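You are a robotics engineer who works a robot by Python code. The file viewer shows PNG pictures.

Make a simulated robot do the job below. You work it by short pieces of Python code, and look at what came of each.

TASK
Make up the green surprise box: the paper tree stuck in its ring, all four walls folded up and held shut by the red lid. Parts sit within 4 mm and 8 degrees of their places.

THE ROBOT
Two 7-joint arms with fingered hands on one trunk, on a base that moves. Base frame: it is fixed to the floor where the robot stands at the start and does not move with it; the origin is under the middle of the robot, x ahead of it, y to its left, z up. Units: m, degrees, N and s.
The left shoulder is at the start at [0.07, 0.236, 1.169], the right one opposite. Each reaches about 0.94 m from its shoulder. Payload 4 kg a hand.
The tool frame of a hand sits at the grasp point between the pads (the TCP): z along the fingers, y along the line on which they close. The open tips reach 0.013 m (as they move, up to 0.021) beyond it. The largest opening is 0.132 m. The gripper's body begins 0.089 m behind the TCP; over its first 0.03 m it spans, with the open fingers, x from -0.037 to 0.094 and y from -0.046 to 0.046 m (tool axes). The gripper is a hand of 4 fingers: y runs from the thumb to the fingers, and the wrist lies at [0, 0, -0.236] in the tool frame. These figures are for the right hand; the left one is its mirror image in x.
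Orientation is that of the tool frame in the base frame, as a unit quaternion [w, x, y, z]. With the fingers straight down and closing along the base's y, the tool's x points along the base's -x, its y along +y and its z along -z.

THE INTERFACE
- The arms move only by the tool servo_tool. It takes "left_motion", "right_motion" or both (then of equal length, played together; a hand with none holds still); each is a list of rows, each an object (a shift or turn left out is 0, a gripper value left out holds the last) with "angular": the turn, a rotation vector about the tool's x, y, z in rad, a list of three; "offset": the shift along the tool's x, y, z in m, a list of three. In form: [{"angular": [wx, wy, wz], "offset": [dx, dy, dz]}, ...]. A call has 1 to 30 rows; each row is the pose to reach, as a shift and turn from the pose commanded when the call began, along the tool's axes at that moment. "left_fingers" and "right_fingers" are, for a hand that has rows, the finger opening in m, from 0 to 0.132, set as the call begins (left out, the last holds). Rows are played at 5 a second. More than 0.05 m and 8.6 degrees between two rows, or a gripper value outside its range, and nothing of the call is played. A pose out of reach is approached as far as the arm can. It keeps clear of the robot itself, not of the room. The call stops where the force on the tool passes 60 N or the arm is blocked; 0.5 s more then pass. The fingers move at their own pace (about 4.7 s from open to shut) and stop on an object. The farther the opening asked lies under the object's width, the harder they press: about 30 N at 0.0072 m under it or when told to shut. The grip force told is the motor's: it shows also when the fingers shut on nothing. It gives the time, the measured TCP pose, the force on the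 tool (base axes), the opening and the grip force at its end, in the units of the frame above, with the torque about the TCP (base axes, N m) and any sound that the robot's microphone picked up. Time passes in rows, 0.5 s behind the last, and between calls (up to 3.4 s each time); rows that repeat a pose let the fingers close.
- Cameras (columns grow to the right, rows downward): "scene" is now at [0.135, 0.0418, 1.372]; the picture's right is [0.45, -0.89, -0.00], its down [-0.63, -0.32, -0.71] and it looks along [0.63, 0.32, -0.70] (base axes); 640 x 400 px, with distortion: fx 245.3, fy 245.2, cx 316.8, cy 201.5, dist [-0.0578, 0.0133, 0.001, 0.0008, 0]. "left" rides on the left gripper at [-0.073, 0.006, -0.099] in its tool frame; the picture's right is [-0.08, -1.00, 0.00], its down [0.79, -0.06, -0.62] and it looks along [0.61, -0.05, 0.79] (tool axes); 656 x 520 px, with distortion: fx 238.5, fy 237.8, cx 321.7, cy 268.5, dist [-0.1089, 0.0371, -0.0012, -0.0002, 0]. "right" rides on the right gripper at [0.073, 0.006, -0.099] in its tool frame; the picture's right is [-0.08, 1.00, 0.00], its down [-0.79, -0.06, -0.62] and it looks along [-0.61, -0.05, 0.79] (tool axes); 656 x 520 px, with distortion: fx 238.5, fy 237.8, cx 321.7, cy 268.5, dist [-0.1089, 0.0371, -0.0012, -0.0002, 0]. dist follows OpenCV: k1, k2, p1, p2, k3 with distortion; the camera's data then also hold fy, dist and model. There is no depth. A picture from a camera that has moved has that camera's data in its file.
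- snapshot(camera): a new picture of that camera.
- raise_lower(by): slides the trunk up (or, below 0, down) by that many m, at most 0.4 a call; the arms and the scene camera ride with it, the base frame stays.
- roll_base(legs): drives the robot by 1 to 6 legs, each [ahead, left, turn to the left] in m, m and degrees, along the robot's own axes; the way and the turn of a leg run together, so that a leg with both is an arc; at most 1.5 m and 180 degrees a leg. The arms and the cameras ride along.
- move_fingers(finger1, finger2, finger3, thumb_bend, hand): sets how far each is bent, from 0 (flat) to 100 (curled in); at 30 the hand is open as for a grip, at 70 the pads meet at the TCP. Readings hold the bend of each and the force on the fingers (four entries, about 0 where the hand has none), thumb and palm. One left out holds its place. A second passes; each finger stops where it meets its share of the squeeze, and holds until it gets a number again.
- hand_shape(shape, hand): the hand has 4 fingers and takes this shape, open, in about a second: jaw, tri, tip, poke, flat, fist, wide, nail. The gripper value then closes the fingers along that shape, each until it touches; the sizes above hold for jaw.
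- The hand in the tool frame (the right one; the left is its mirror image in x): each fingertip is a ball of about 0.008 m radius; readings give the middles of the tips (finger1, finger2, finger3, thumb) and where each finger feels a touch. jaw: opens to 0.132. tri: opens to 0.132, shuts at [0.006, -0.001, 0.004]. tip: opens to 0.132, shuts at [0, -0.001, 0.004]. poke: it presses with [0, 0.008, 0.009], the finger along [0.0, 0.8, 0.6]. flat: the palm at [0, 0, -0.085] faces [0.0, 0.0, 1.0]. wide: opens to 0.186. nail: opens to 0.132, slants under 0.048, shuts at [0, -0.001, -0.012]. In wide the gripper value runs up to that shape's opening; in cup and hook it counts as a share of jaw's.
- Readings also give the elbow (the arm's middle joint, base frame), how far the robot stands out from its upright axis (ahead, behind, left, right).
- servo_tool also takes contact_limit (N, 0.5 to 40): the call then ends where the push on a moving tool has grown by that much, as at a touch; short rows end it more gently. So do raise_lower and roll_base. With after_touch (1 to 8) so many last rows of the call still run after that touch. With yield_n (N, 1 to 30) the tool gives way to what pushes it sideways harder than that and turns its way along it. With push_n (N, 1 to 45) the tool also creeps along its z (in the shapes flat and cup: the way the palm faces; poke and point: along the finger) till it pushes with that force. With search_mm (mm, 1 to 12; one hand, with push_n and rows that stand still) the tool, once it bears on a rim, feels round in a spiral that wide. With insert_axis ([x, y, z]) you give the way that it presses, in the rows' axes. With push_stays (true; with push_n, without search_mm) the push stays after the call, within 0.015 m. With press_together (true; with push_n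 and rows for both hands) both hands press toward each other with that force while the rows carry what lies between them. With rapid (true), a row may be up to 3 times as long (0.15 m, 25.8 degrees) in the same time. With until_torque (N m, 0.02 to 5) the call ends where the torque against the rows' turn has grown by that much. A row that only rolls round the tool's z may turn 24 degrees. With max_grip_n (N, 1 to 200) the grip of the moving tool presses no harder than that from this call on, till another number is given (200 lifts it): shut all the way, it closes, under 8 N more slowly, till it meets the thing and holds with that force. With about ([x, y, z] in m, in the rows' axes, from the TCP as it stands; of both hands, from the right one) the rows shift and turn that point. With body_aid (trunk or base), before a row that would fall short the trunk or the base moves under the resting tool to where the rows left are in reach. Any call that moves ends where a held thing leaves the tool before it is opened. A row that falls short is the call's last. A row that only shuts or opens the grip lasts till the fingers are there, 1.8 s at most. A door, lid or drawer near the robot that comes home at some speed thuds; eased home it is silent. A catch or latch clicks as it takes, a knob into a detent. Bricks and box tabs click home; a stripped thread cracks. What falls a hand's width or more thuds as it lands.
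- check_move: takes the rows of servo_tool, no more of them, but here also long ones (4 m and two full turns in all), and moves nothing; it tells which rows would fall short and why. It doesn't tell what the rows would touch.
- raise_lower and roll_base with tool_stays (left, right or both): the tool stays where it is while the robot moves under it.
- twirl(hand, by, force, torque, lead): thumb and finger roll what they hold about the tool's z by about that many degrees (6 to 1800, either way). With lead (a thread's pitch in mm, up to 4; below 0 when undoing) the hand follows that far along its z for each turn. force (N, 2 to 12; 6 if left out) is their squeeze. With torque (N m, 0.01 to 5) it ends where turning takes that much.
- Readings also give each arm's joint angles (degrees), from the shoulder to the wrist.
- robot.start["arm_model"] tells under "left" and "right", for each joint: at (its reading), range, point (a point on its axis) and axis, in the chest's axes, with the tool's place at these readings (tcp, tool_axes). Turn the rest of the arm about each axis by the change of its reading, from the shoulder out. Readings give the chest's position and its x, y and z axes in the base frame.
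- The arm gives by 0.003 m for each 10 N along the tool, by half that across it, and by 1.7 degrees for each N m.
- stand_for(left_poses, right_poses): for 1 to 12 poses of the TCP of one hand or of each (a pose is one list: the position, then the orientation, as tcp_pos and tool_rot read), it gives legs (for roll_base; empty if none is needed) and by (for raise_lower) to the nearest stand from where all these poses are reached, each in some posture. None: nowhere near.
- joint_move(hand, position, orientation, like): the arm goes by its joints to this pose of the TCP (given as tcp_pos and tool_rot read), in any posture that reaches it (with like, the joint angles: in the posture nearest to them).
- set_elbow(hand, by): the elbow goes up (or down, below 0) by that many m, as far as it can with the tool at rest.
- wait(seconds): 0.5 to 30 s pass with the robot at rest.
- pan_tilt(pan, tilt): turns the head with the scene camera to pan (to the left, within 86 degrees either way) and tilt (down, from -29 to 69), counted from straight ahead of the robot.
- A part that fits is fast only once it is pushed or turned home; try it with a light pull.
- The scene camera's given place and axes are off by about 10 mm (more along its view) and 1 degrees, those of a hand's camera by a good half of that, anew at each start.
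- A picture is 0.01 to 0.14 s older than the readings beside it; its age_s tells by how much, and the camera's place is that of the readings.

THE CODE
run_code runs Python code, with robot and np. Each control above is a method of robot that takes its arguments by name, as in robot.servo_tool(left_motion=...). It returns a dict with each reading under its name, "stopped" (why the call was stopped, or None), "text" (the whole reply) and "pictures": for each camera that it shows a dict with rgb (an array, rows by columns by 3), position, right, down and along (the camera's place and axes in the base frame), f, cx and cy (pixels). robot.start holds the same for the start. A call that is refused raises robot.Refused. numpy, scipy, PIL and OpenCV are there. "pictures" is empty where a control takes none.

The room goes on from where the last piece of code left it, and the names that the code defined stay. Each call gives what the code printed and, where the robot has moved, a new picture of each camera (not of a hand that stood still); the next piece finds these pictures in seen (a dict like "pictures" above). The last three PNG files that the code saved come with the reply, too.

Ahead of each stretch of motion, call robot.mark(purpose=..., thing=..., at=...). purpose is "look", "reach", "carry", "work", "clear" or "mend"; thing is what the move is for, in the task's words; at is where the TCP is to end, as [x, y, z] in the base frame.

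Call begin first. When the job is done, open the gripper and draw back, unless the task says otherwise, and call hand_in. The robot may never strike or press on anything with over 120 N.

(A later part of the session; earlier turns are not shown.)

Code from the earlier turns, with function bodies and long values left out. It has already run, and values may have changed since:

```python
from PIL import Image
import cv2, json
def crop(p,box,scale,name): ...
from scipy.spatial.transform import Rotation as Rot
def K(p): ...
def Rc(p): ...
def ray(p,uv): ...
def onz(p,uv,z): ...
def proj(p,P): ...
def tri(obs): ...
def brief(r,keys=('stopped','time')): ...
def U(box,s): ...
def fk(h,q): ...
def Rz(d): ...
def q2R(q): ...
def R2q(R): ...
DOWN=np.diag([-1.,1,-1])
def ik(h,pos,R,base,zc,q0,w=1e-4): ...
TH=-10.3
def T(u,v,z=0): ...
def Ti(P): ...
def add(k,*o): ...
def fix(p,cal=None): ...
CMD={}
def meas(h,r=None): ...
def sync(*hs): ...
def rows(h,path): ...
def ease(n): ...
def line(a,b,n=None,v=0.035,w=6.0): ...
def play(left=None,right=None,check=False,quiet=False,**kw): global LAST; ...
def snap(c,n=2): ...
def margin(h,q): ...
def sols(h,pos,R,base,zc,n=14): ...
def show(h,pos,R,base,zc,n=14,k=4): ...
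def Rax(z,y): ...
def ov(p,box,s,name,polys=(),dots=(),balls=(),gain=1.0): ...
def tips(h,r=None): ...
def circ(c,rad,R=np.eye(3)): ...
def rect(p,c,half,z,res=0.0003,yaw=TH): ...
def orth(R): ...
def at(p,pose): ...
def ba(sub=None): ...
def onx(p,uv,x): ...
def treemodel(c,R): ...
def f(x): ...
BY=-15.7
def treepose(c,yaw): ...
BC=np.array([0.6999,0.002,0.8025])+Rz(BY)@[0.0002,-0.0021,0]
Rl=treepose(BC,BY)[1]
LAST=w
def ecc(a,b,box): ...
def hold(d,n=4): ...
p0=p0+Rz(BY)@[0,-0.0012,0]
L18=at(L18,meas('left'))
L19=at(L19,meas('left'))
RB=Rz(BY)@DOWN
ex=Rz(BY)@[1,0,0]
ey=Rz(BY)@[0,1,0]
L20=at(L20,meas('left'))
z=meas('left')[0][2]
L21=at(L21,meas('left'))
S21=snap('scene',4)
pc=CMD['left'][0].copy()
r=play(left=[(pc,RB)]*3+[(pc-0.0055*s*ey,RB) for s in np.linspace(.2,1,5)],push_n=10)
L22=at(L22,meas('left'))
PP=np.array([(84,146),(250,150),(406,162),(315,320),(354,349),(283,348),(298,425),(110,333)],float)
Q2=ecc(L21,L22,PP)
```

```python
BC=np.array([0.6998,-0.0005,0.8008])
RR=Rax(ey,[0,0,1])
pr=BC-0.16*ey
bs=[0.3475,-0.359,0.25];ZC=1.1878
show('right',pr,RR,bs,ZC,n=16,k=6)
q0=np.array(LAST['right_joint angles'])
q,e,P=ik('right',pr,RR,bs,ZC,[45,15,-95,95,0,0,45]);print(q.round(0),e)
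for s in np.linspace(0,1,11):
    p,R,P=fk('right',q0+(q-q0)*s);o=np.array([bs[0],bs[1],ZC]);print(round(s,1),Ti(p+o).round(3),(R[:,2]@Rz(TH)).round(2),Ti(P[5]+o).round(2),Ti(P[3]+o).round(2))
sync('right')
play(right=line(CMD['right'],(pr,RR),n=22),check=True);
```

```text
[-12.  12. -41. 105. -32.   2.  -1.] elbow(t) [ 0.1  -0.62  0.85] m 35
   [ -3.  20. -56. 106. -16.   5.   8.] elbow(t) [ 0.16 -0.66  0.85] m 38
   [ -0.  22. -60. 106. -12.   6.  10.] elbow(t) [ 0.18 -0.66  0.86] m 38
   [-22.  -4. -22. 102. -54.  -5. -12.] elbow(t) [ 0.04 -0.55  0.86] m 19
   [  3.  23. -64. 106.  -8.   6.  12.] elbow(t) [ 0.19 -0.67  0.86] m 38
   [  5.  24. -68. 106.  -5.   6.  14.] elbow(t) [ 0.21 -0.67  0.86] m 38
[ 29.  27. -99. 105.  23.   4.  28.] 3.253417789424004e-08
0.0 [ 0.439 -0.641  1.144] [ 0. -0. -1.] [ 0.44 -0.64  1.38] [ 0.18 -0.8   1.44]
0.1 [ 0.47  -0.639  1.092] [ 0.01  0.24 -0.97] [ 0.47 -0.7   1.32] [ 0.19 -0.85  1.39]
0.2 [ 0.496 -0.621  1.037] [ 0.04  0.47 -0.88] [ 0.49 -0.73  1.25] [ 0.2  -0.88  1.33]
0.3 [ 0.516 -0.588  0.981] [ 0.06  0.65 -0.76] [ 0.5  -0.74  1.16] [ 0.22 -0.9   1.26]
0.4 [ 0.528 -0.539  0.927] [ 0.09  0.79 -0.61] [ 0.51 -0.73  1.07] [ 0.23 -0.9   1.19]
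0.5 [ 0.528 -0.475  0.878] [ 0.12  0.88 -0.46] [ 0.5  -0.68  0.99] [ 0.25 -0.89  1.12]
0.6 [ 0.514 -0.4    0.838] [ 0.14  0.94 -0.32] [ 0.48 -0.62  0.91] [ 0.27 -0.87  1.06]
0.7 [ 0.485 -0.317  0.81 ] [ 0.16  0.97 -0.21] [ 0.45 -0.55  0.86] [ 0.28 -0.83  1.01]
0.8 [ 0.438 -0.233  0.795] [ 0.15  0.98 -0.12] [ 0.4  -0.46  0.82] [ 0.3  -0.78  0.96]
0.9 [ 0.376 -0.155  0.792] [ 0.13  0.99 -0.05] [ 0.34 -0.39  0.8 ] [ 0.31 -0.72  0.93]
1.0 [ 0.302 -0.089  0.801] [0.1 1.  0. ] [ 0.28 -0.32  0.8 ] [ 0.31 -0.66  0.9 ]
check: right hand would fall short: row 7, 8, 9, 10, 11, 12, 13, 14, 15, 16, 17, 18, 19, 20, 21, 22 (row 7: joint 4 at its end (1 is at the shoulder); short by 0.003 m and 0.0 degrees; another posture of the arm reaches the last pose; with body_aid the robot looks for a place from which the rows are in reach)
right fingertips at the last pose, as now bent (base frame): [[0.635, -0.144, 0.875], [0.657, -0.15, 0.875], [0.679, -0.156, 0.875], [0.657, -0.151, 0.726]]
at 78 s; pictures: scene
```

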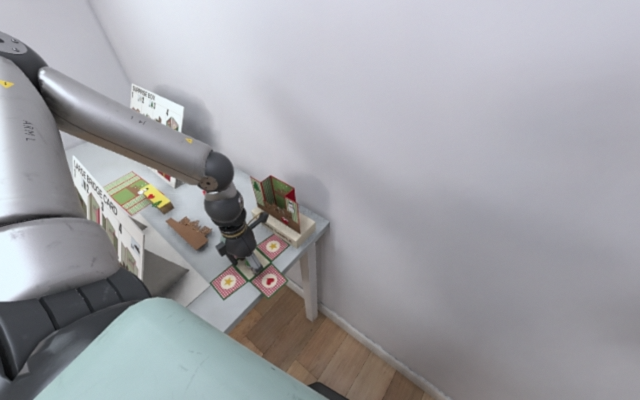

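```python
for like in ([5,24,-68,106,-5,6,14],[-8,16,-48,105,-24,4,4]):
    q,e,P=ik('right',pr,RR,bs,ZC,like);print(q.round(0),e)
    for s in np.linspace(0,1,11):
        p,R,P=fk('right',q0+(q-q0)*s);o=np.array([bs[0],bs[1],ZC])
        H=np.array([[x,y,z] for x in (-.055,.04) for y in (-.085,.085) for z in (.013,-.06)]+[[.11,0,-.1]])@R.T+p+o
        print(round(s,1),Ti(p+o).round(3),'umax',Ti(H)[:,0].max().round(3),'vmax',Ti(H)[:,1].max().round(3),Ti(P[5]+o).round(2),Ti(P[3]+o).round(2))
```

```text
[  5.  24. -68. 106.  -5.   6.  14.] 2.1128481335977607e-08
0.0 [ 0.439 -0.641  1.144] umax 0.509 vmax -0.547 [ 0.44 -0.64  1.38] [ 0.18 -0.8   1.44]
0.1 [ 0.465 -0.637  1.092] umax 0.538 vmax -0.542 [ 0.47 -0.69  1.32] [ 0.2  -0.84  1.39]
0.2 [ 0.485 -0.622  1.035] umax 0.56 vmax -0.529 [ 0.49 -0.72  1.25] [ 0.21 -0.88  1.33]
0.3 [ 0.498 -0.593  0.975] umax 0.573 vmax -0.508 [ 0.5  -0.73  1.16] [ 0.23 -0.9   1.26]
0.4 [ 0.503 -0.551  0.917] umax 0.576 vmax -0.477 [ 0.5  -0.73  1.08] [ 0.23 -0.9   1.19]
0.5 [ 0.497 -0.495  0.864] umax 0.568 vmax -0.434 [ 0.49 -0.69  0.99] [ 0.24 -0.89  1.12]
0.6 [ 0.48  -0.426  0.819] umax 0.549 vmax -0.378 [ 0.47 -0.64  0.92] [ 0.24 -0.87  1.05]
0.7 [ 0.452 -0.348  0.787] umax 0.518 vmax -0.31 [ 0.44 -0.57  0.85] [ 0.24 -0.83  0.99]
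0.8 [ 0.412 -0.262  0.772] umax 0.475 vmax -0.231 [ 0.39 -0.49  0.81] [ 0.23 -0.79  0.93]
0.9 [ 0.362 -0.174  0.776] umax 0.421 vmax -0.15 [ 0.34 -0.41  0.8 ] [ 0.22 -0.73  0.89]
1.0 [ 0.302 -0.089  0.801] umax 0.358 vmax -0.072 [ 0.28 -0.32  0.8 ] [ 0.21 -0.67  0.86]
[ -8.  16. -48. 105. -24.   4.   3.] 1.3847593924769426e-09
0.0 [ 0.439 -0.641  1.144] umax 0.509 vmax -0.547 [ 0.44 -0.64  1.38] [ 0.18 -0.8   1.44]
0.1 [ 0.463 -0.637  1.09 ] umax 0.538 vmax -0.54 [ 0.47 -0.69  1.32] [ 0.2  -0.85  1.39]
0.2 [ 0.481 -0.622  1.031] umax 0.558 vmax -0.528 [ 0.49 -0.72  1.25] [ 0.22 -0.88  1.32]
0.3 [ 0.49  -0.595  0.97 ] umax 0.568 vmax -0.508 [ 0.5  -0.73  1.16] [ 0.23 -0.9   1.25]
0.4 [ 0.489 -0.554  0.909] umax 0.566 vmax -0.477 [ 0.5  -0.72  1.07] [ 0.24 -0.9   1.17]
0.5 [ 0.479 -0.501  0.852] umax 0.553 vmax -0.435 [ 0.49 -0.7   0.99] [ 0.23 -0.89  1.09]
0.6 [ 0.458 -0.434  0.806] umax 0.528 vmax -0.381 [ 0.46 -0.65  0.91] [ 0.22 -0.86  1.02]
0.7 [ 0.428 -0.356  0.774] umax 0.495 vmax -0.316 [ 0.42 -0.58  0.85] [ 0.2  -0.82  0.96]
0.8 [ 0.39 -0.27  0.76] umax 0.454 vmax -0.239 [ 0.38 -0.5   0.81] [ 0.18 -0.77  0.91]
0.9 [ 0.347 -0.179  0.768] umax 0.407 vmax -0.155 [ 0.33 -0.41  0.79] [ 0.16 -0.71  0.87]
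1.0 [ 0.302 -0.089  0.801] umax 0.358 vmax -0.072 [ 0.28 -0.32  0.8 ] [ 0.13 -0.64  0.85]
at 78 s; pictures: none, as the robot has not moved
```

```python
robot.mark(purpose='reach',thing='overhanging wall of the green surprise box',at=(BC-0.101*ey).round(4).tolist())
CMD['left']=(CMD['left'][0]-[0,0,.002],RB)
pl=np.array([0.6998,-0.0012,0.8215])
Rm=Rot.from_rotvec(Rz(TH)@[np.radians(12),0,0]).as_matrix()@DOWN
pa=line(CMD['right'],(T(0.37,-0.66,1.04),Rm),n=5)
c=play(right=pa,check=True)
if 'short' not in c['text']:
    r=play(left=line(CMD['left'],(pl,RB),n=5),right=pa,right_fingers=0.05)
    q0=np.array(LAST['right_joint angles']);q,e,P=ik('right',pr,RR,bs,ZC,[10,25,-75,106,2,6,17]);um=0;print(q0)
    for s in np.linspace(0,1,11):
        p,R,P=fk('right',q0+(q-q0)*s);o=np.array([bs[0],bs[1],ZC])
        H=np.array([[x,y,z] for x in (-.055,.04) for y in (-.075,.075) for z in (.013,-.06)]+[[.11,0,-.1]])@R.T+p+o
        um=max(um,Ti(H)[:,0].max())
    print(um)
    if um<0.565:
        LAST=robot.joint_move(hand='right',position=pr.tolist(),orientation=[float(v) for v in R2q(RR)],like=q.tolist());brief(LAST);CMD['right']=(pr,RR)
        print(LAST['right_joint angles'])
```

```text
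check: every row is in reach
right fingertips at the last pose, as now bent (base frame): [[0.598, -0.656, 1.05], [0.621, -0.657, 1.05], [0.644, -0.657, 1.051], [0.621, -0.803, 1.021]]
{'stopped': None, 'time': 80.1}
left [0.7003, -0.001, 0.822] [0.0, 0.136, 0.991, 0.0] F [0.7, 0.1, -0.4] open 0.0469 grip 0.0 ff [0.0, 0.1, 0.0, 0.1, 0.1, 0.0]
right [0.6201, -0.7306, 1.0401] [0.018, -0.001, 0.995, 0.103] F [-0.2, -0.4, -0.7] open 0.051 grip 0.1 ff [0.1, 0.1, 0.0, 0.0, 0.0, 0.0]
base [0.3471, -0.3613, 0.4] chest [0.3481, -0.3587, 1.1878] head [26.9, 44.6] out [0.456, 0.288, 0.604, 0.608]
[ 38.6 126.1 -20.5 143.2 -67.3  41.8  45.6]
0.5258787516550778
Traceback (most recent call last):
  File "code42", line 17, in <module>
    LAST=robot.joint_move(hand='right',position=pr.tolist(),orientation=[float(v) for v in R2q(RR)],like=q.tolist());brief(LAST);CMD['right']=(pr,RR)
Refused: it found no way there; nothing moved
at 80 s; pictures: scene, right, left
```

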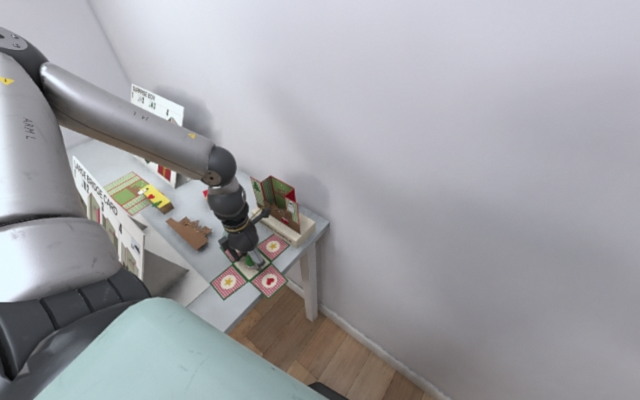

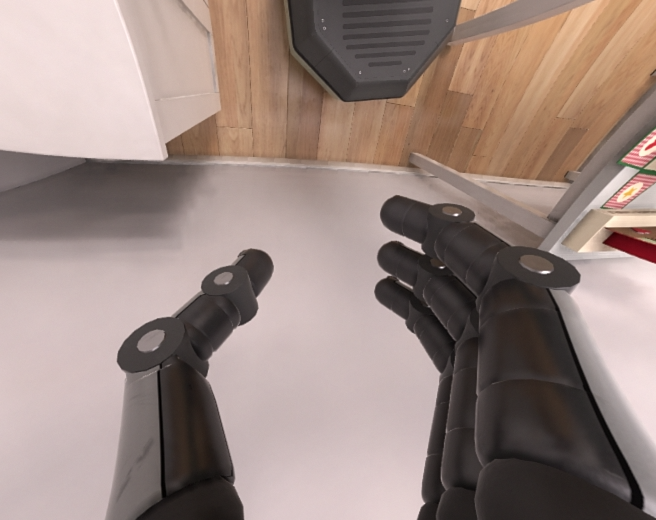

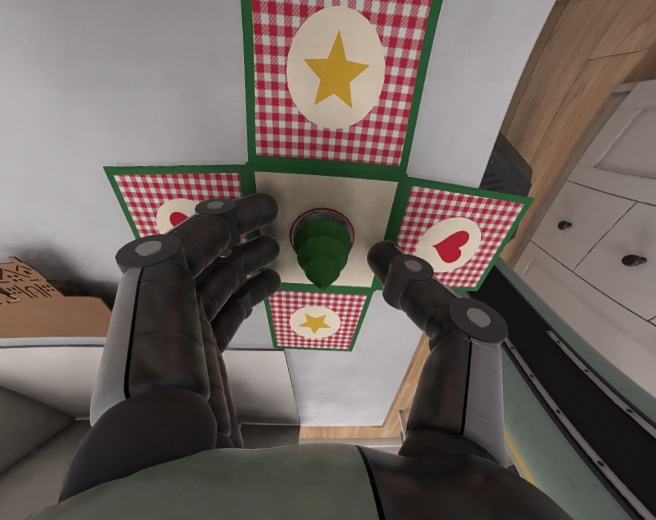

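```python
B=Rz(bs[2]);o=np.array([bs[0],bs[1],ZC])
def jpath(h,q0,q1,a,b,n):
    out=[];pa_,Ra,_=fk(h,q0);pb,Rb,_=fk(h,q1)
    for s in ease(n):
        p,R,P=fk(h,q0+(q1-q0)*s)
        out.append((B@p+o+(1-s)*(a[0]-B@pa_-o)+s*(b[0]-B@pb-o),orth(B@R)))
    out[-1]=b;return out
q,e,P=ik('right',pr,RR,bs,ZC,[29,27,-99,105,23,4,28])
pa=jpath('right',q0,q,CMD['right'],(pr,RR),20)
print(np.array([Ti(p) for p,R in pa]).round(3))
c=play(right=pa,check=True)
```

```text
[[ 0.378 -0.649  1.033]
 [ 0.389 -0.633  1.023]
 [ 0.402 -0.613  1.011]
 [ 0.415 -0.588  0.998]
 [ 0.429 -0.56   0.984]
 [ 0.442 -0.528  0.969]
 [ 0.453 -0.494  0.953]
 [ 0.462 -0.458  0.936]
 [ 0.467 -0.42   0.918]
 [ 0.468 -0.381  0.9  ]
 [ 0.463 -0.341  0.881]
 [ 0.454 -0.301  0.863]
 [ 0.439 -0.263  0.847]
 [ 0.421 -0.226  0.832]
 [ 0.399 -0.192  0.821]
 [ 0.376 -0.162  0.812]
 [ 0.353 -0.137  0.806]
 [ 0.332 -0.116  0.803]
 [ 0.314 -0.099  0.801]
 [ 0.301 -0.088  0.801]]
check: every row is in reach
right fingertips at the last pose, as now bent (base frame): [[0.635, -0.144, 0.834], [0.657, -0.15, 0.834], [0.679, -0.156, 0.834], [0.657, -0.151, 0.765]]
at 80 s; pictures: scene
```

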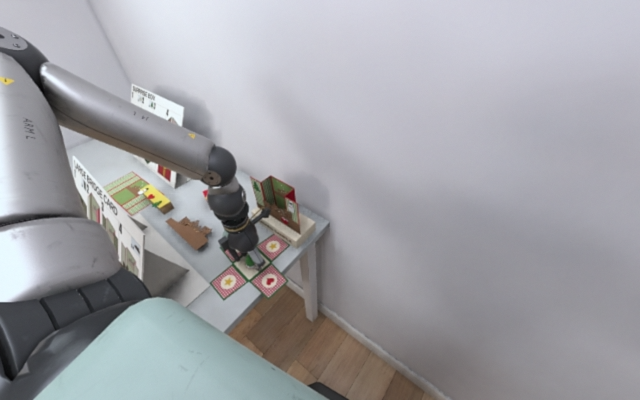

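```python
r=play(right=pa,right_fingers=0.04);print(r['right_joint angles'],Ti(r['right_elbow']),r['right_fingertips'])
R23=at(snap('right'),CMD['right']);S23=snap('scene',4);L23=at(snap('left'),CMD['left'])
Image.fromarray(np.rot90(R23['rgb'][40:340,180:480]).copy()).resize((1200,1200),Image.LANCZOS).save('a.png')
```

```text
{'stopped': None, 'time': 84.7}
left [0.7009, -0.0009, 0.8203] [0.0, 0.136, 0.991, -0.001] F [0.2, 0.8, 0.5] open 0.0469 grip 0.1 ff [0.0, 0.1, 0.0, 0.1, 0.0, 0.0]
right [0.6549, -0.1557, 0.8005] [0.097, 0.095, 0.7, 0.701] F [-0.2, 0.1, 0.4] open 0.0397 grip 0.1 ff [0.0, 0.0, 0.0, 0.0, 0.0, 0.0]
base [0.3471, -0.3613, 0.4] chest [0.3492, -0.3571, 1.1877] head [26.9, 44.6] out [0.456, 0.288, 0.606, 0.428]
[6.3, 25.3, -69.7, 106.7, -3.0, 5.9, 13.9] [ 0.2129 -0.6765  0.8631] [[0.0229, 0.0276, 0.005], [0.0006, 0.0283, 0.0051], [-0.0229, 0.0278, 0.0062], [-0.0003, -0.0285, 0.003]]
at 85 s; pictures: scene, right, a.png
```

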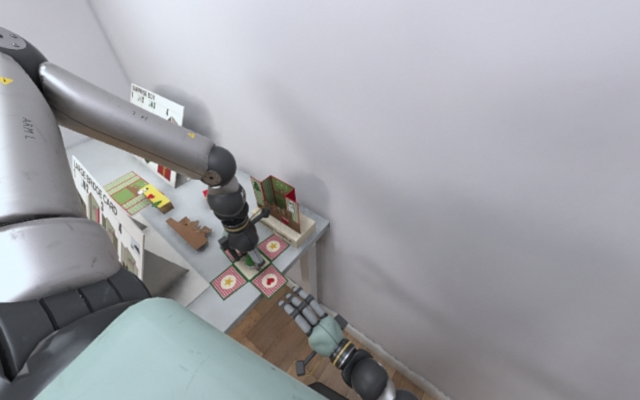

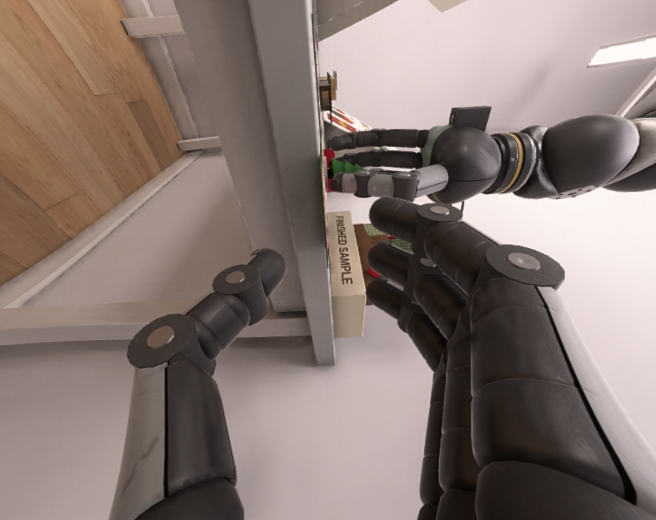

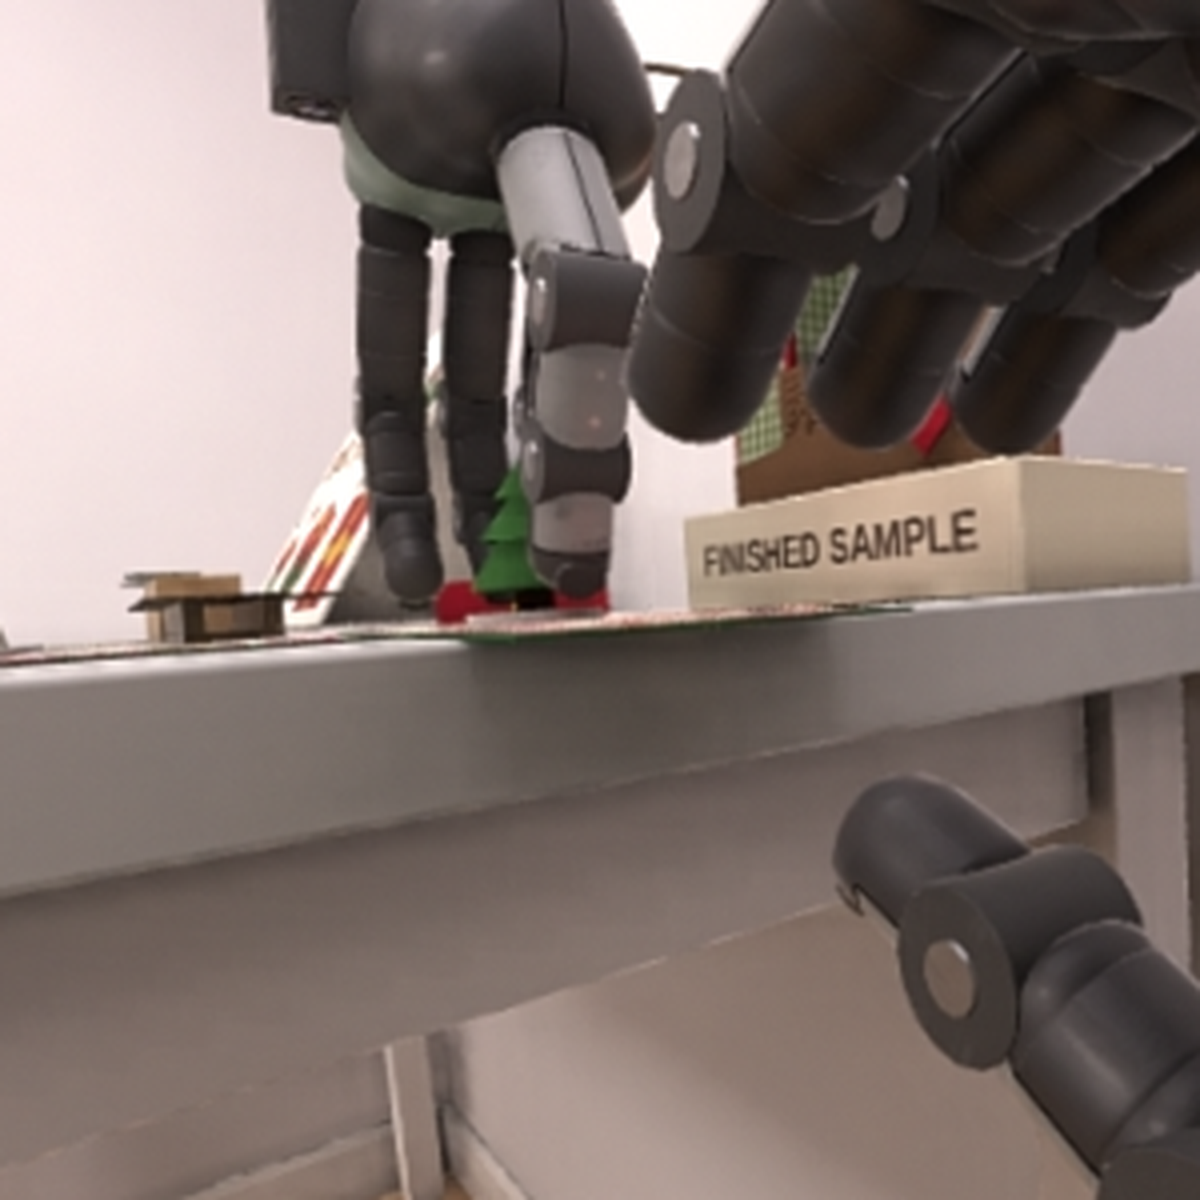

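```python
R23=at(snap('right',8),CMD['right'])
def cropR(p,box,s,name,g=1.0):
    a=(255*(p['rgb'][box[1]:box[3],box[0]:box[2]]/255.)**g).astype('uint8');a=np.rot90(a).copy()
    Image.fromarray(a).resize((int(a.shape[1]*s),int(a.shape[0]*s)),Image.LANCZOS).save(name)
cropR(R23,(310,125,375,205),16,'a.png',.6)
cropR(R23,(300,0,370,340),4.5,'b.png',.8)
def boxpts(c,yaw,ang=(0,0,0,0),a=.04,h=.075,w0=.0388,w1=.0345):
    out=[[np.array(c)+Rz(yaw)@np.array([sx*a,sy*a,0]) for sx,sy in ((1,1),(1,-1),(-1,-1),(-1,1))]]
    for i,t in enumerate(np.radians(ang)):
        R=Rz(yaw+90*i);out.append([np.array(c)+R@np.array([a+l*np.cos(t),w,l*np.sin(t)]) for l,w in ((0,w0),(h,w1),(h,-w1),(0,-w0))])
    return out
ov(R23,(270,100,400,300),6,'c.png',polys=boxpts(BC,BY),balls=[(CMD['right'][0]+RR@np.array(c),rr) for c,rr in zip(r['right_fingertips'],(.008,.008,.008,.0094))])
```

```text
at 85 s; pictures: a.png, b.png, c.png
```

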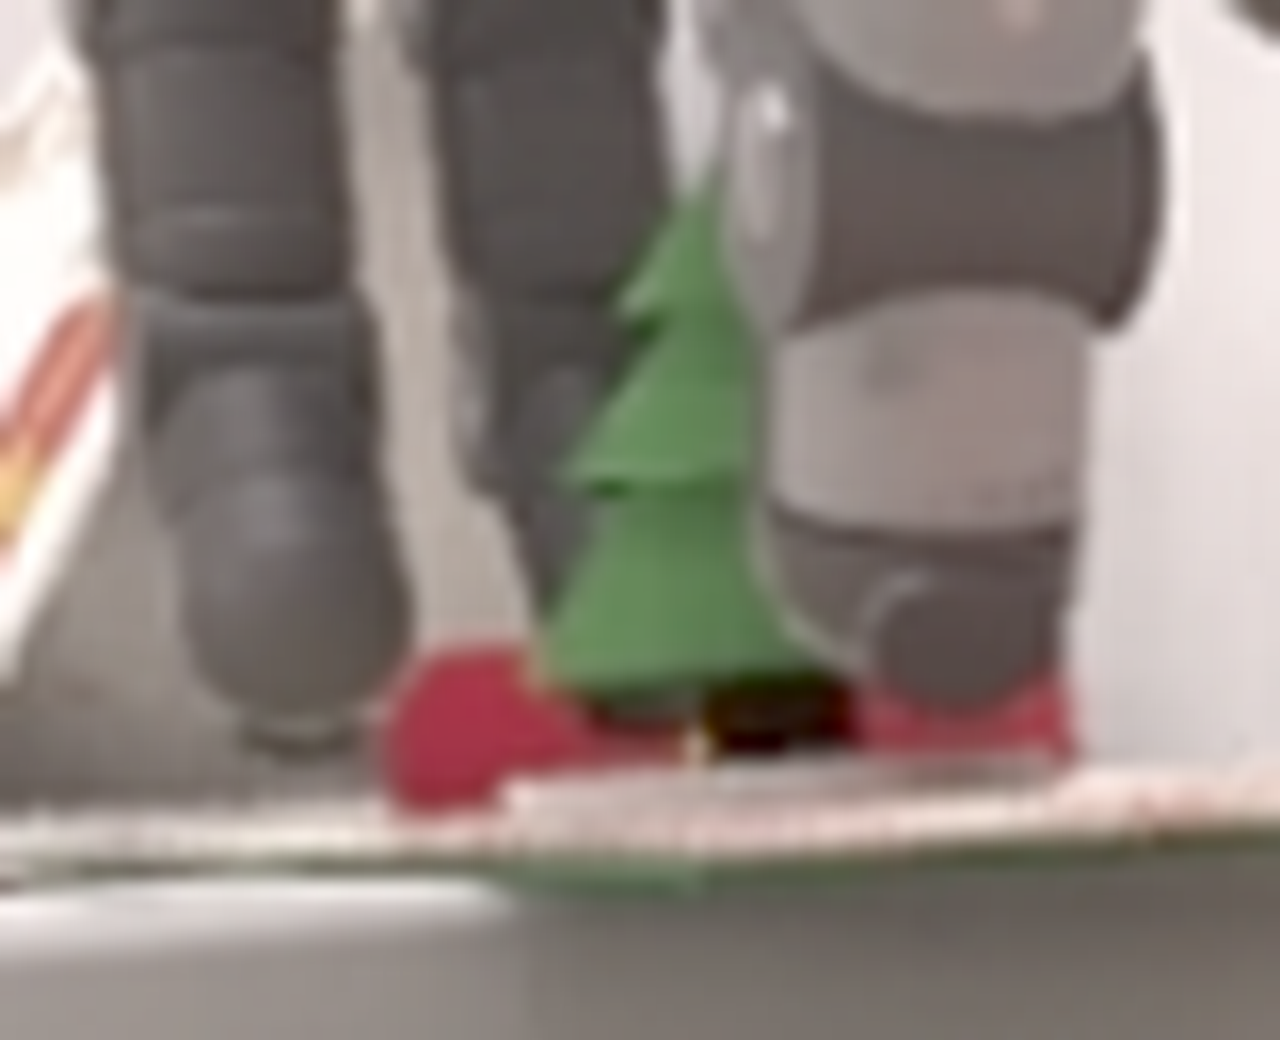

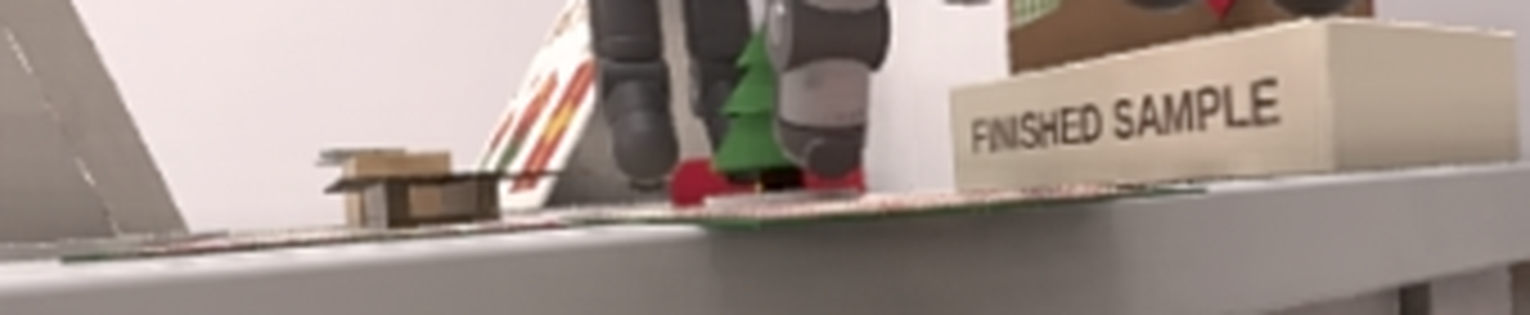

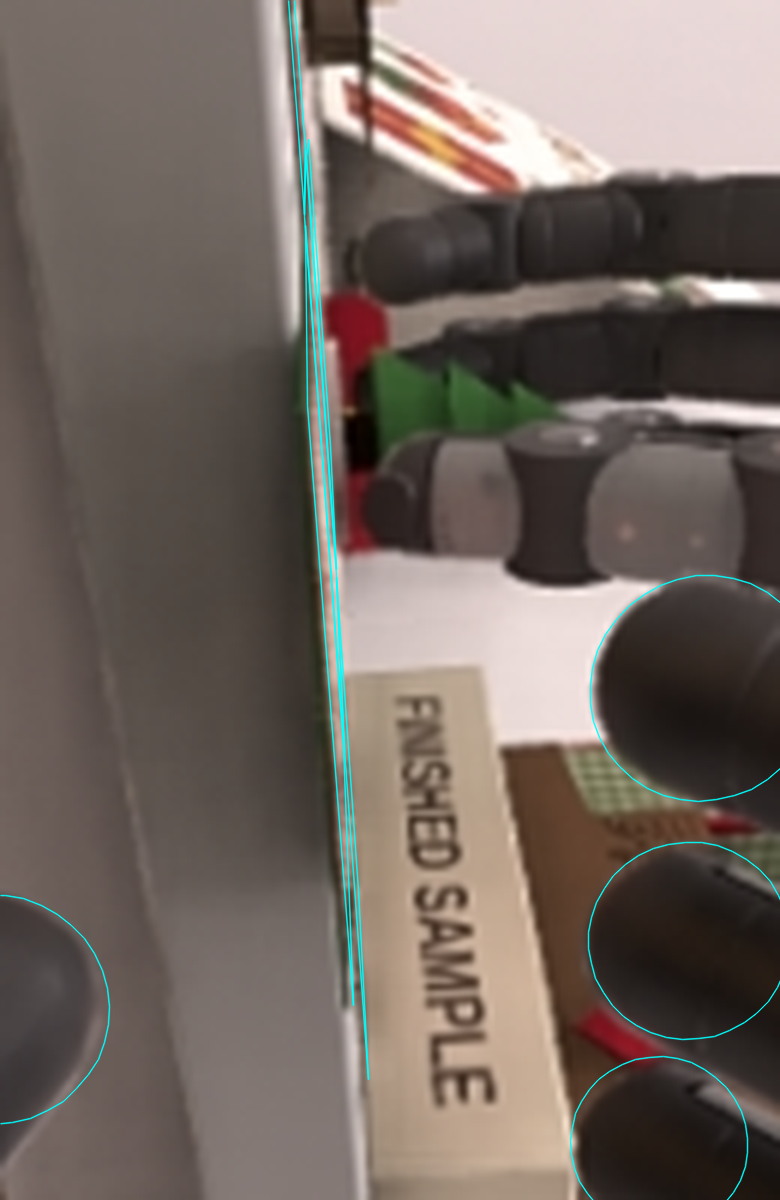

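```python
BC[2]=0.8002
pg=BC-0.101*ey
r=play(right=line(CMD['right'],(pg,RR),n=6),right_fingers=0.02,quiet=True);print(r['right_wrist_force'],r['right_finger forces'])
r=play(right=[(pg,RR)]*4,right_fingers=0.0,max_grip_n=14)
print(r['right_fingertips'],r.get('right_touch'))
L24=at(snap('left'),CMD['left'])
robot.mark(purpose='work',thing='green surprise box',at=(pg-0.0045*ey).round(4).tolist())
r=play(right=[(pg-0.0045*s*ey,RR) for s in np.linspace(.125,1,8)],contact_limit=5)
print(r['right_fingertips'],r.get('right_touch'))
L25=at(snap('left'),CMD['left'])
im=np.dstack([L24['rgb'][...,1],L25['rgb'][...,1],L25['rgb'][...,1]])
crop(np.clip(im*1.4,0,255),(50,0,656,440),2.4,'a.png')
```

```text
[0.1, -0.4, -0.7] [0.0, 0.0, 0.0, 0.0, 0.0, 0.0]
{'stopped': None, 'time': 88.1}
left [0.7007, -0.0007, 0.8202] [0.0, 0.135, 0.991, -0.001] F [0.1, -1.1, 0.7] open 0.0469 grip 0.0 ff [0.0, 0.0, 0.1, 0.0, 0.1, 0.0]
right [0.6716, -0.0977, 0.8008] [0.097, 0.095, 0.7, 0.702] F [0.6, 1.5, 1.9] open 0.0001 grip 13.7 ff [4.3, 4.2, 4.0, 0.0, 10.5, 0.1]
base [0.3471, -0.3613, 0.4] chest [0.3494, -0.3587, 1.1877] head [26.9, 44.6] out [0.456, 0.288, 0.606, 0.37]
left_mean force: [0.21, 0.13, 0.04]
right_mean force: [0.13, 0.29, 0.78]
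[[0.0221, 0.0059, 0.0048], [-0.0008, 0.006, 0.0052], [-0.023, 0.0059, 0.0047], [-0.0005, -0.0079, 0.0034]] [[0.0232, -0.0006, 0.0046], [0.0007, -0.0003, 0.0052], [-0.023, -0.0004, 0.0048], [0.0003, -0.001, 0.0029]]
{'stopped': "stopped in row 7 (right hand): the force on the tool changed by as much as was asked; the commanded pose now lies on the row's line, as far along as the tool got", 'time': 90.0}
left [0.7007, -0.0007, 0.8202] [0.0, 0.136, 0.991, -0.001] F [-0.2, -0.2, 0.5] open 0.0469 grip 0.0 ff [0.0, 0.1, 0.1, 0.1, 0.1, 0.1]
right [0.6716, -0.0978, 0.8005] [0.096, 0.095, 0.7, 0.701] F [-0.4, 1.9, 0.9] open 0.0001 grip 13.7 ff [4.2, 3.7, 3.6, 0.1, 10.4, 0.0]
base [0.3471, -0.3613, 0.4] chest [0.3494, -0.3585, 1.1877] head [26.9, 44.6] out [0.456, 0.288, 0.606, 0.37]
[[0.0221, 0.0059, 0.0048], [-0.0008, 0.006, 0.0052], [-0.023, 0.0059, 0.0047], [-0.0005, -0.0079, 0.0034]] [[0.0233, 0.0006, 0.0051], [0.0001, 0.0004, 0.0051], [-0.0231, -0.0001, 0.0047], [-0.0001, -0.0013, 0.003]]
at 90 s; pictures: scene, right, a.png
```

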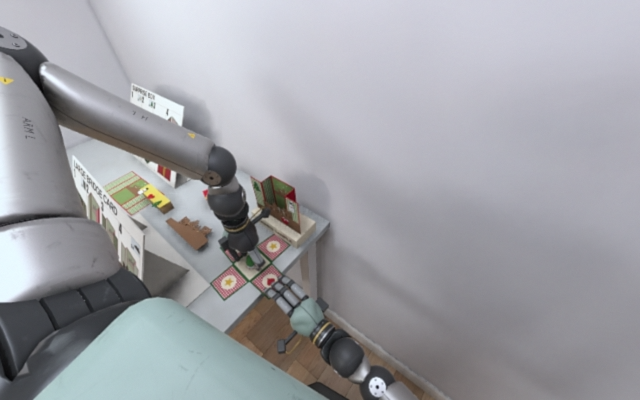

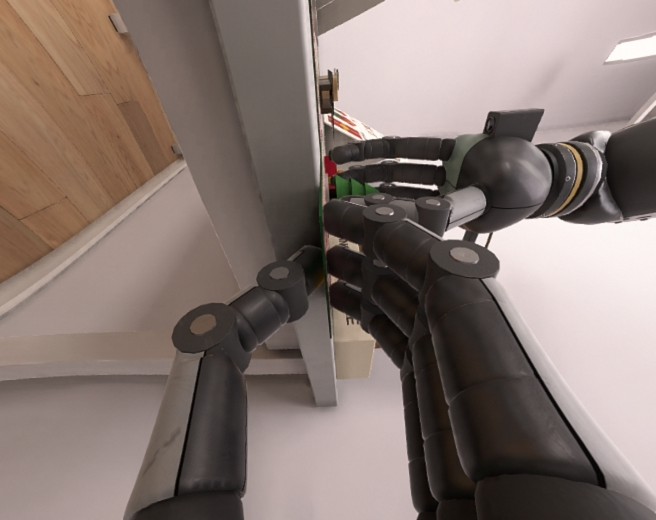

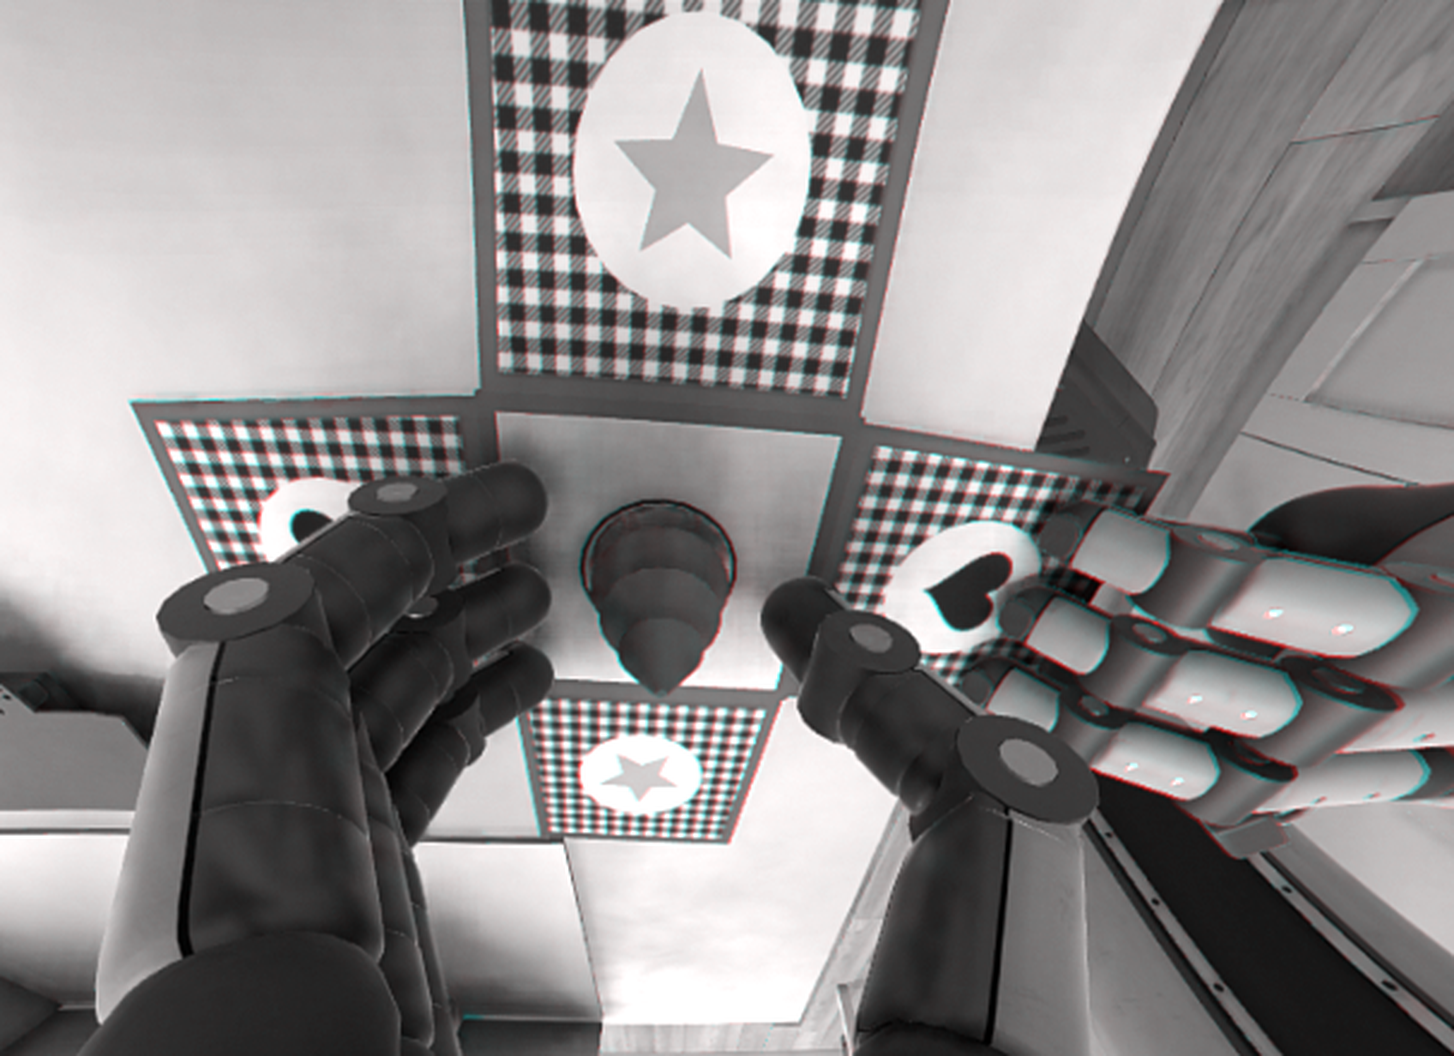

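```python
def shift(a,b,box):
    A=cv2.cvtColor(a['rgb'],cv2.COLOR_RGB2GRAY)[box[1]:box[3],box[0]:box[2]].astype('f4');B=cv2.cvtColor(b['rgb'],cv2.COLOR_RGB2GRAY)[box[1]:box[3],box[0]:box[2]].astype('f4')
    M=np.eye(2,3,dtype='f4')
    try: cc,M=cv2.findTransformECC(A,B,M,cv2.MOTION_TRANSLATION,(3,100,1e-6),None,3)
    except Exception as e: return None
    c=np.array([(box[0]+box[2])/2,(box[1]+box[3])/2]);d=(onz(fix(a),c+M[:,2],.8)-onz(fix(a),c,.8))@Rz(BY)*1000
    return M[:,2].round(2),d[:2].round(2)
REG={'F top':(245,0,430,50),'F low':(245,110,410,170),'L':(100,160,240,195),'N':(278,300,362,348),'R':(400,185,470,250),'foot':(225,343,296,372),'footcorner':(285,380,385,432),'bridge':(20,255,100,310),'tree':(295,200,350,290),'finger':(200,195,280,230)}
for k,b in REG.items(): print(k,shift(L23,L24,b),shift(L24,L25,b))
```

```text
F top (array([ 0.67, -0.86], dtype=float32), array([ 0.24, -0.22])) (array([ 0.34, -0.11], dtype=float32), array([ 0.04, -0.12]))
F low (array([ 0.52, -0.39], dtype=float32), array([ 0.18, -0.23])) (array([ 0.61, -0.03], dtype=float32), array([ 0.03, -0.28]))
L (array([ 0.17, -0.27], dtype=float32), array([ 0.14, -0.13])) (array([0.95, 0.65], dtype=float32), array([-0.32, -0.42]))
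N (array([ 0.36, -0.06], dtype=float32), array([ 0.09, -0.28])) (array([ 1.07, -0.06], dtype=float32), array([ 0.14, -0.83]))
R (array([ 0.56, -0.33], dtype=float32), array([ 0.23, -0.26])) (array([ 0.85, -0.47], dtype=float32), array([ 0.33, -0.39]))
foot (array([ 0.18, -0.  ], dtype=float32), array([ 0.02, -0.17])) (array([ 0.43, -0.01], dtype=float32), array([ 0.06, -0.41]))
footcorner (array([0.07, 0.01], dtype=float32), array([-0.04, -0.09])) (array([0.12, 0.02], dtype=float32), array([-0.06, -0.16]))
bridge (array([-0.23, -0.07], dtype=float32), array([0.06, 0.13])) (array([0.27, 0.05], dtype=float32), array([-0.03, -0.17]))
tree (array([ 0.61, -0.13], dtype=float32), array([ 0.12, -0.35])) (array([ 0.99, -0.06], dtype=float32), array([ 0.08, -0.58]))
finger (array([ 0.15, -0.06], dtype=float32), array([ 0.04, -0.09])) (array([ 0.3 , -0.01], dtype=float32), array([ 0.01, -0.17]))
at 90 s; pictures: none, as the robot has not moved
```

```python
robot.mark(purpose='work',thing='green surprise box',at=(pg-0.012*ey).round(4).tolist())
CMD['right']=(pg-0.0008*ey,RR);a=CMD['right'][0];b=CMD['left'][0]
ss=np.linspace(.05,1,20)
r=play(right=[(a-0.009*s*ey,Rz(1.5*s)@RR) for s in ss],left=[(b-0.005*s*ey,RB) for s in ss],contact_limit=9)
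print(r.get('right_touch'),r['right_torque'])
L26=at(snap('left'),meas('left'));S26=snap('scene',4)
Image.fromarray(np.clip(rect(L26,BC,.13,BC[2],res=.00026,yaw=BY)*1.3,0,255).astype('uint8')).save('b.png')
crop(S26,(190,195,330,315),8,'c.png')
```

```text
{'stopped': "stopped in row 19 (right hand): the force on the tool changed by as much as was asked; the commanded pose now lies on the row's line, as far along as the tool got", 'time': 94.3}
left [0.6984, -0.0039, 0.8206] [0.0, 0.136, 0.991, -0.001] F [1.0, -0.4, 0.2] open 0.0469 grip 0.2 ff [0.1, 0.0, 0.0, 0.1, 0.0, 0.0]
right [0.6723, -0.1033, 0.8004] [0.091, 0.09, 0.701, 0.702] F [2.3, 3.3, 0.2] open 0.0001 grip 13.9 ff [4.6, 3.3, 3.4, 0.0, 10.7, 0.0]
base [0.347, -0.3614, 0.4] chest [0.3497, -0.3585, 1.1877] head [26.9, 44.6] out [0.455, 0.288, 0.605, 0.375]
[[0.0232, 0.0002, 0.0051], [0.0006, -0.0002, 0.0046], [-0.0231, -0.0003, 0.005], [0.0, -0.0007, 0.0031]] [0.04, 0.02, -0.02]
at 94 s; pictures: scene, right, left, b.png, c.png
```

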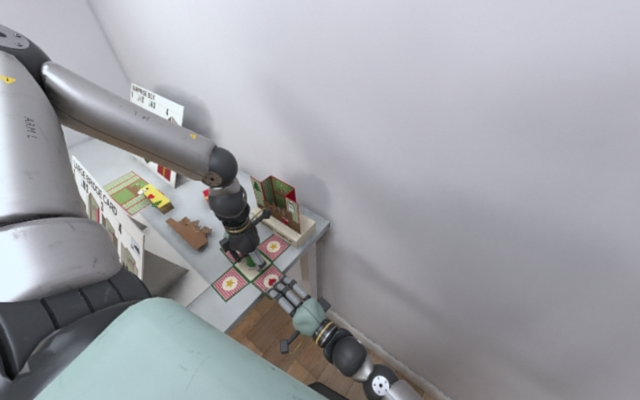

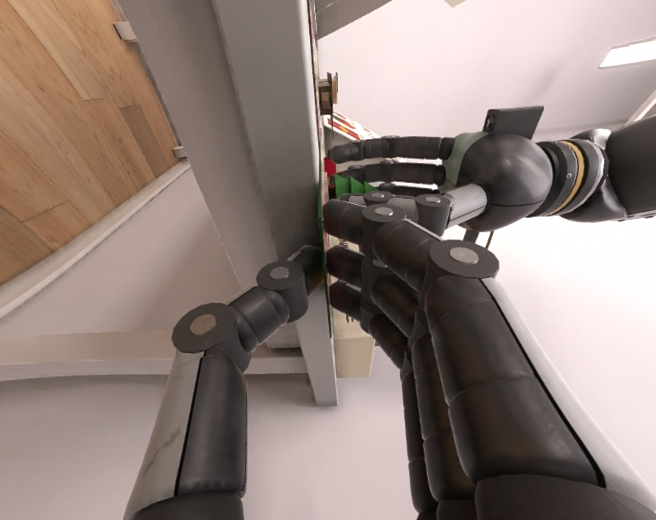

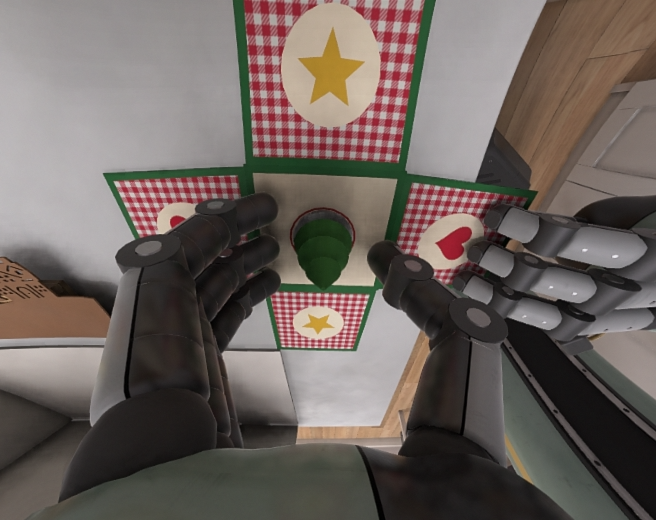

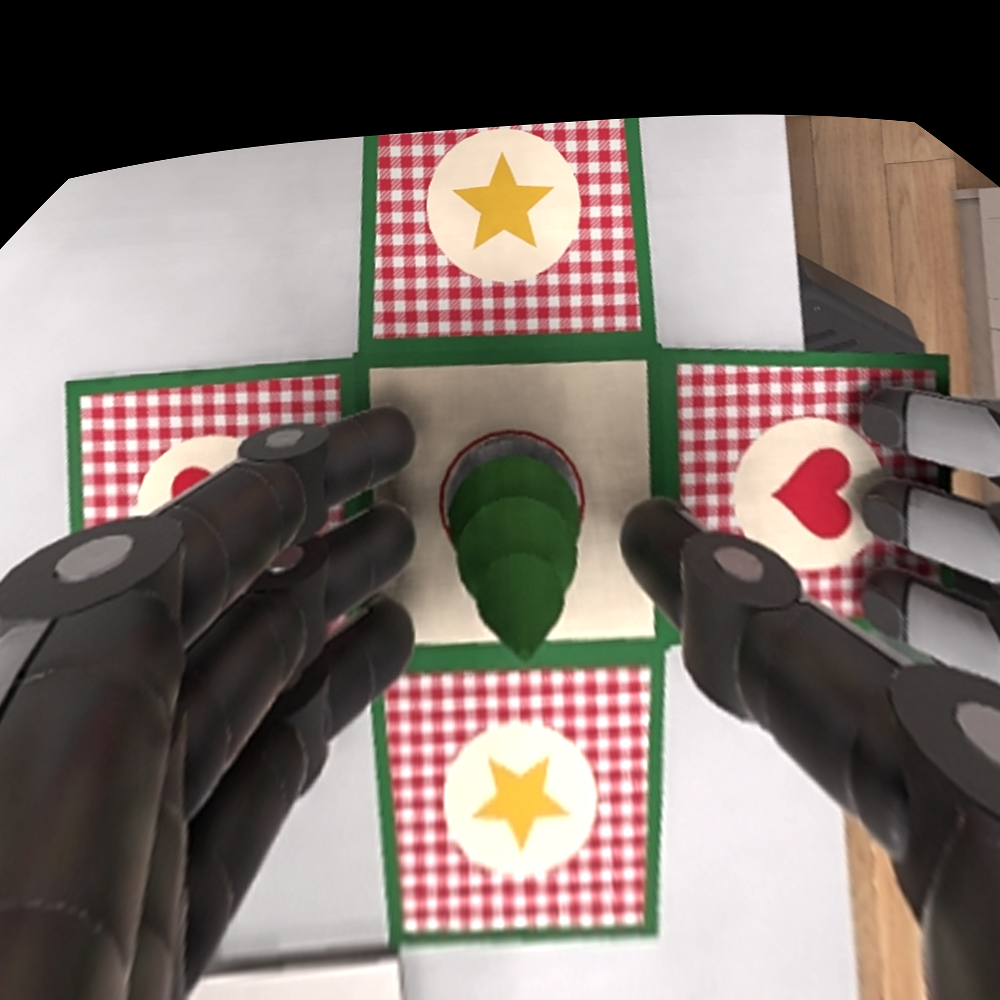

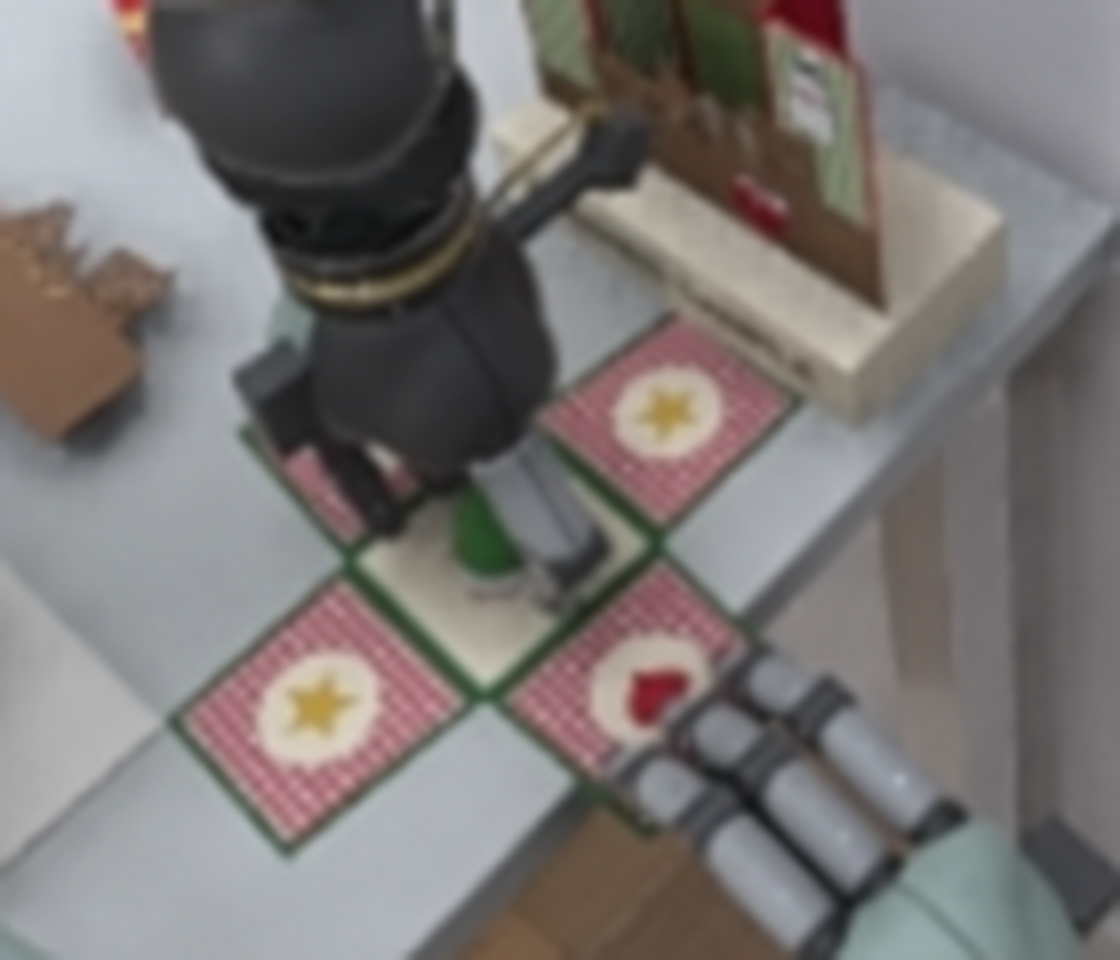

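```python
a,Ra=CMD['right'];b=np.array([CMD['left'][0][0],CMD['left'][0][1],0.8215]);CMD['left']=(b,RB)
ss=np.linspace(1/16,1,16)
r=play(right=[(a-0.008*s*ey+0.001*s*ex,Rz(1.5*s)@Ra) for s in ss],left=[(b-0.006*s*ey,RB) for s in ss],contact_limit=9)
print(r.get('right_touch'),r['right_torque'])
L27=at(snap('left'),meas('left'));S27=snap('scene',4)
Image.fromarray(np.clip(rect(L27,BC,.13,BC[2],res=.00026,yaw=BY)*1.3,0,255).astype('uint8')).save('b.png')
crop(S27,(190,195,330,315),8,'c.png')
```

```text
{'stopped': "stopped in row 15 (right hand): the force on the tool changed by as much as was asked; the commanded pose now lies on the row's line, as far along as the tool got", 'time': 97.9}
left [0.6981, -0.0093, 0.8198] [0.0, 0.136, 0.991, -0.001] F [0.1, 0.4, 0.0] open 0.0469 grip 0.0 ff [0.0, 0.1, 0.0, 0.0, 0.0, 0.0]
right [0.6746, -0.1067, 0.8016] [0.083, 0.083, 0.702, 0.702] F [2.3, 1.2, 1.0] open 0.0001 grip 14.1 ff [4.8, 3.6, 3.6, 0.1, 11.2, 0.0]
base [0.347, -0.3615, 0.4] chest [0.3498, -0.3588, 1.1877] head [26.9, 44.6] out [0.454, 0.288, 0.602, 0.38]
[[0.0228, 0.0002, 0.0041], [0.0001, 0.0003, 0.005], [-0.0235, -0.0005, 0.0056], [-0.0003, -0.0015, 0.0029]] [0.03, 0.01, -0.03]
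at 98 s; pictures: scene, right, left, b.png, c.png
```

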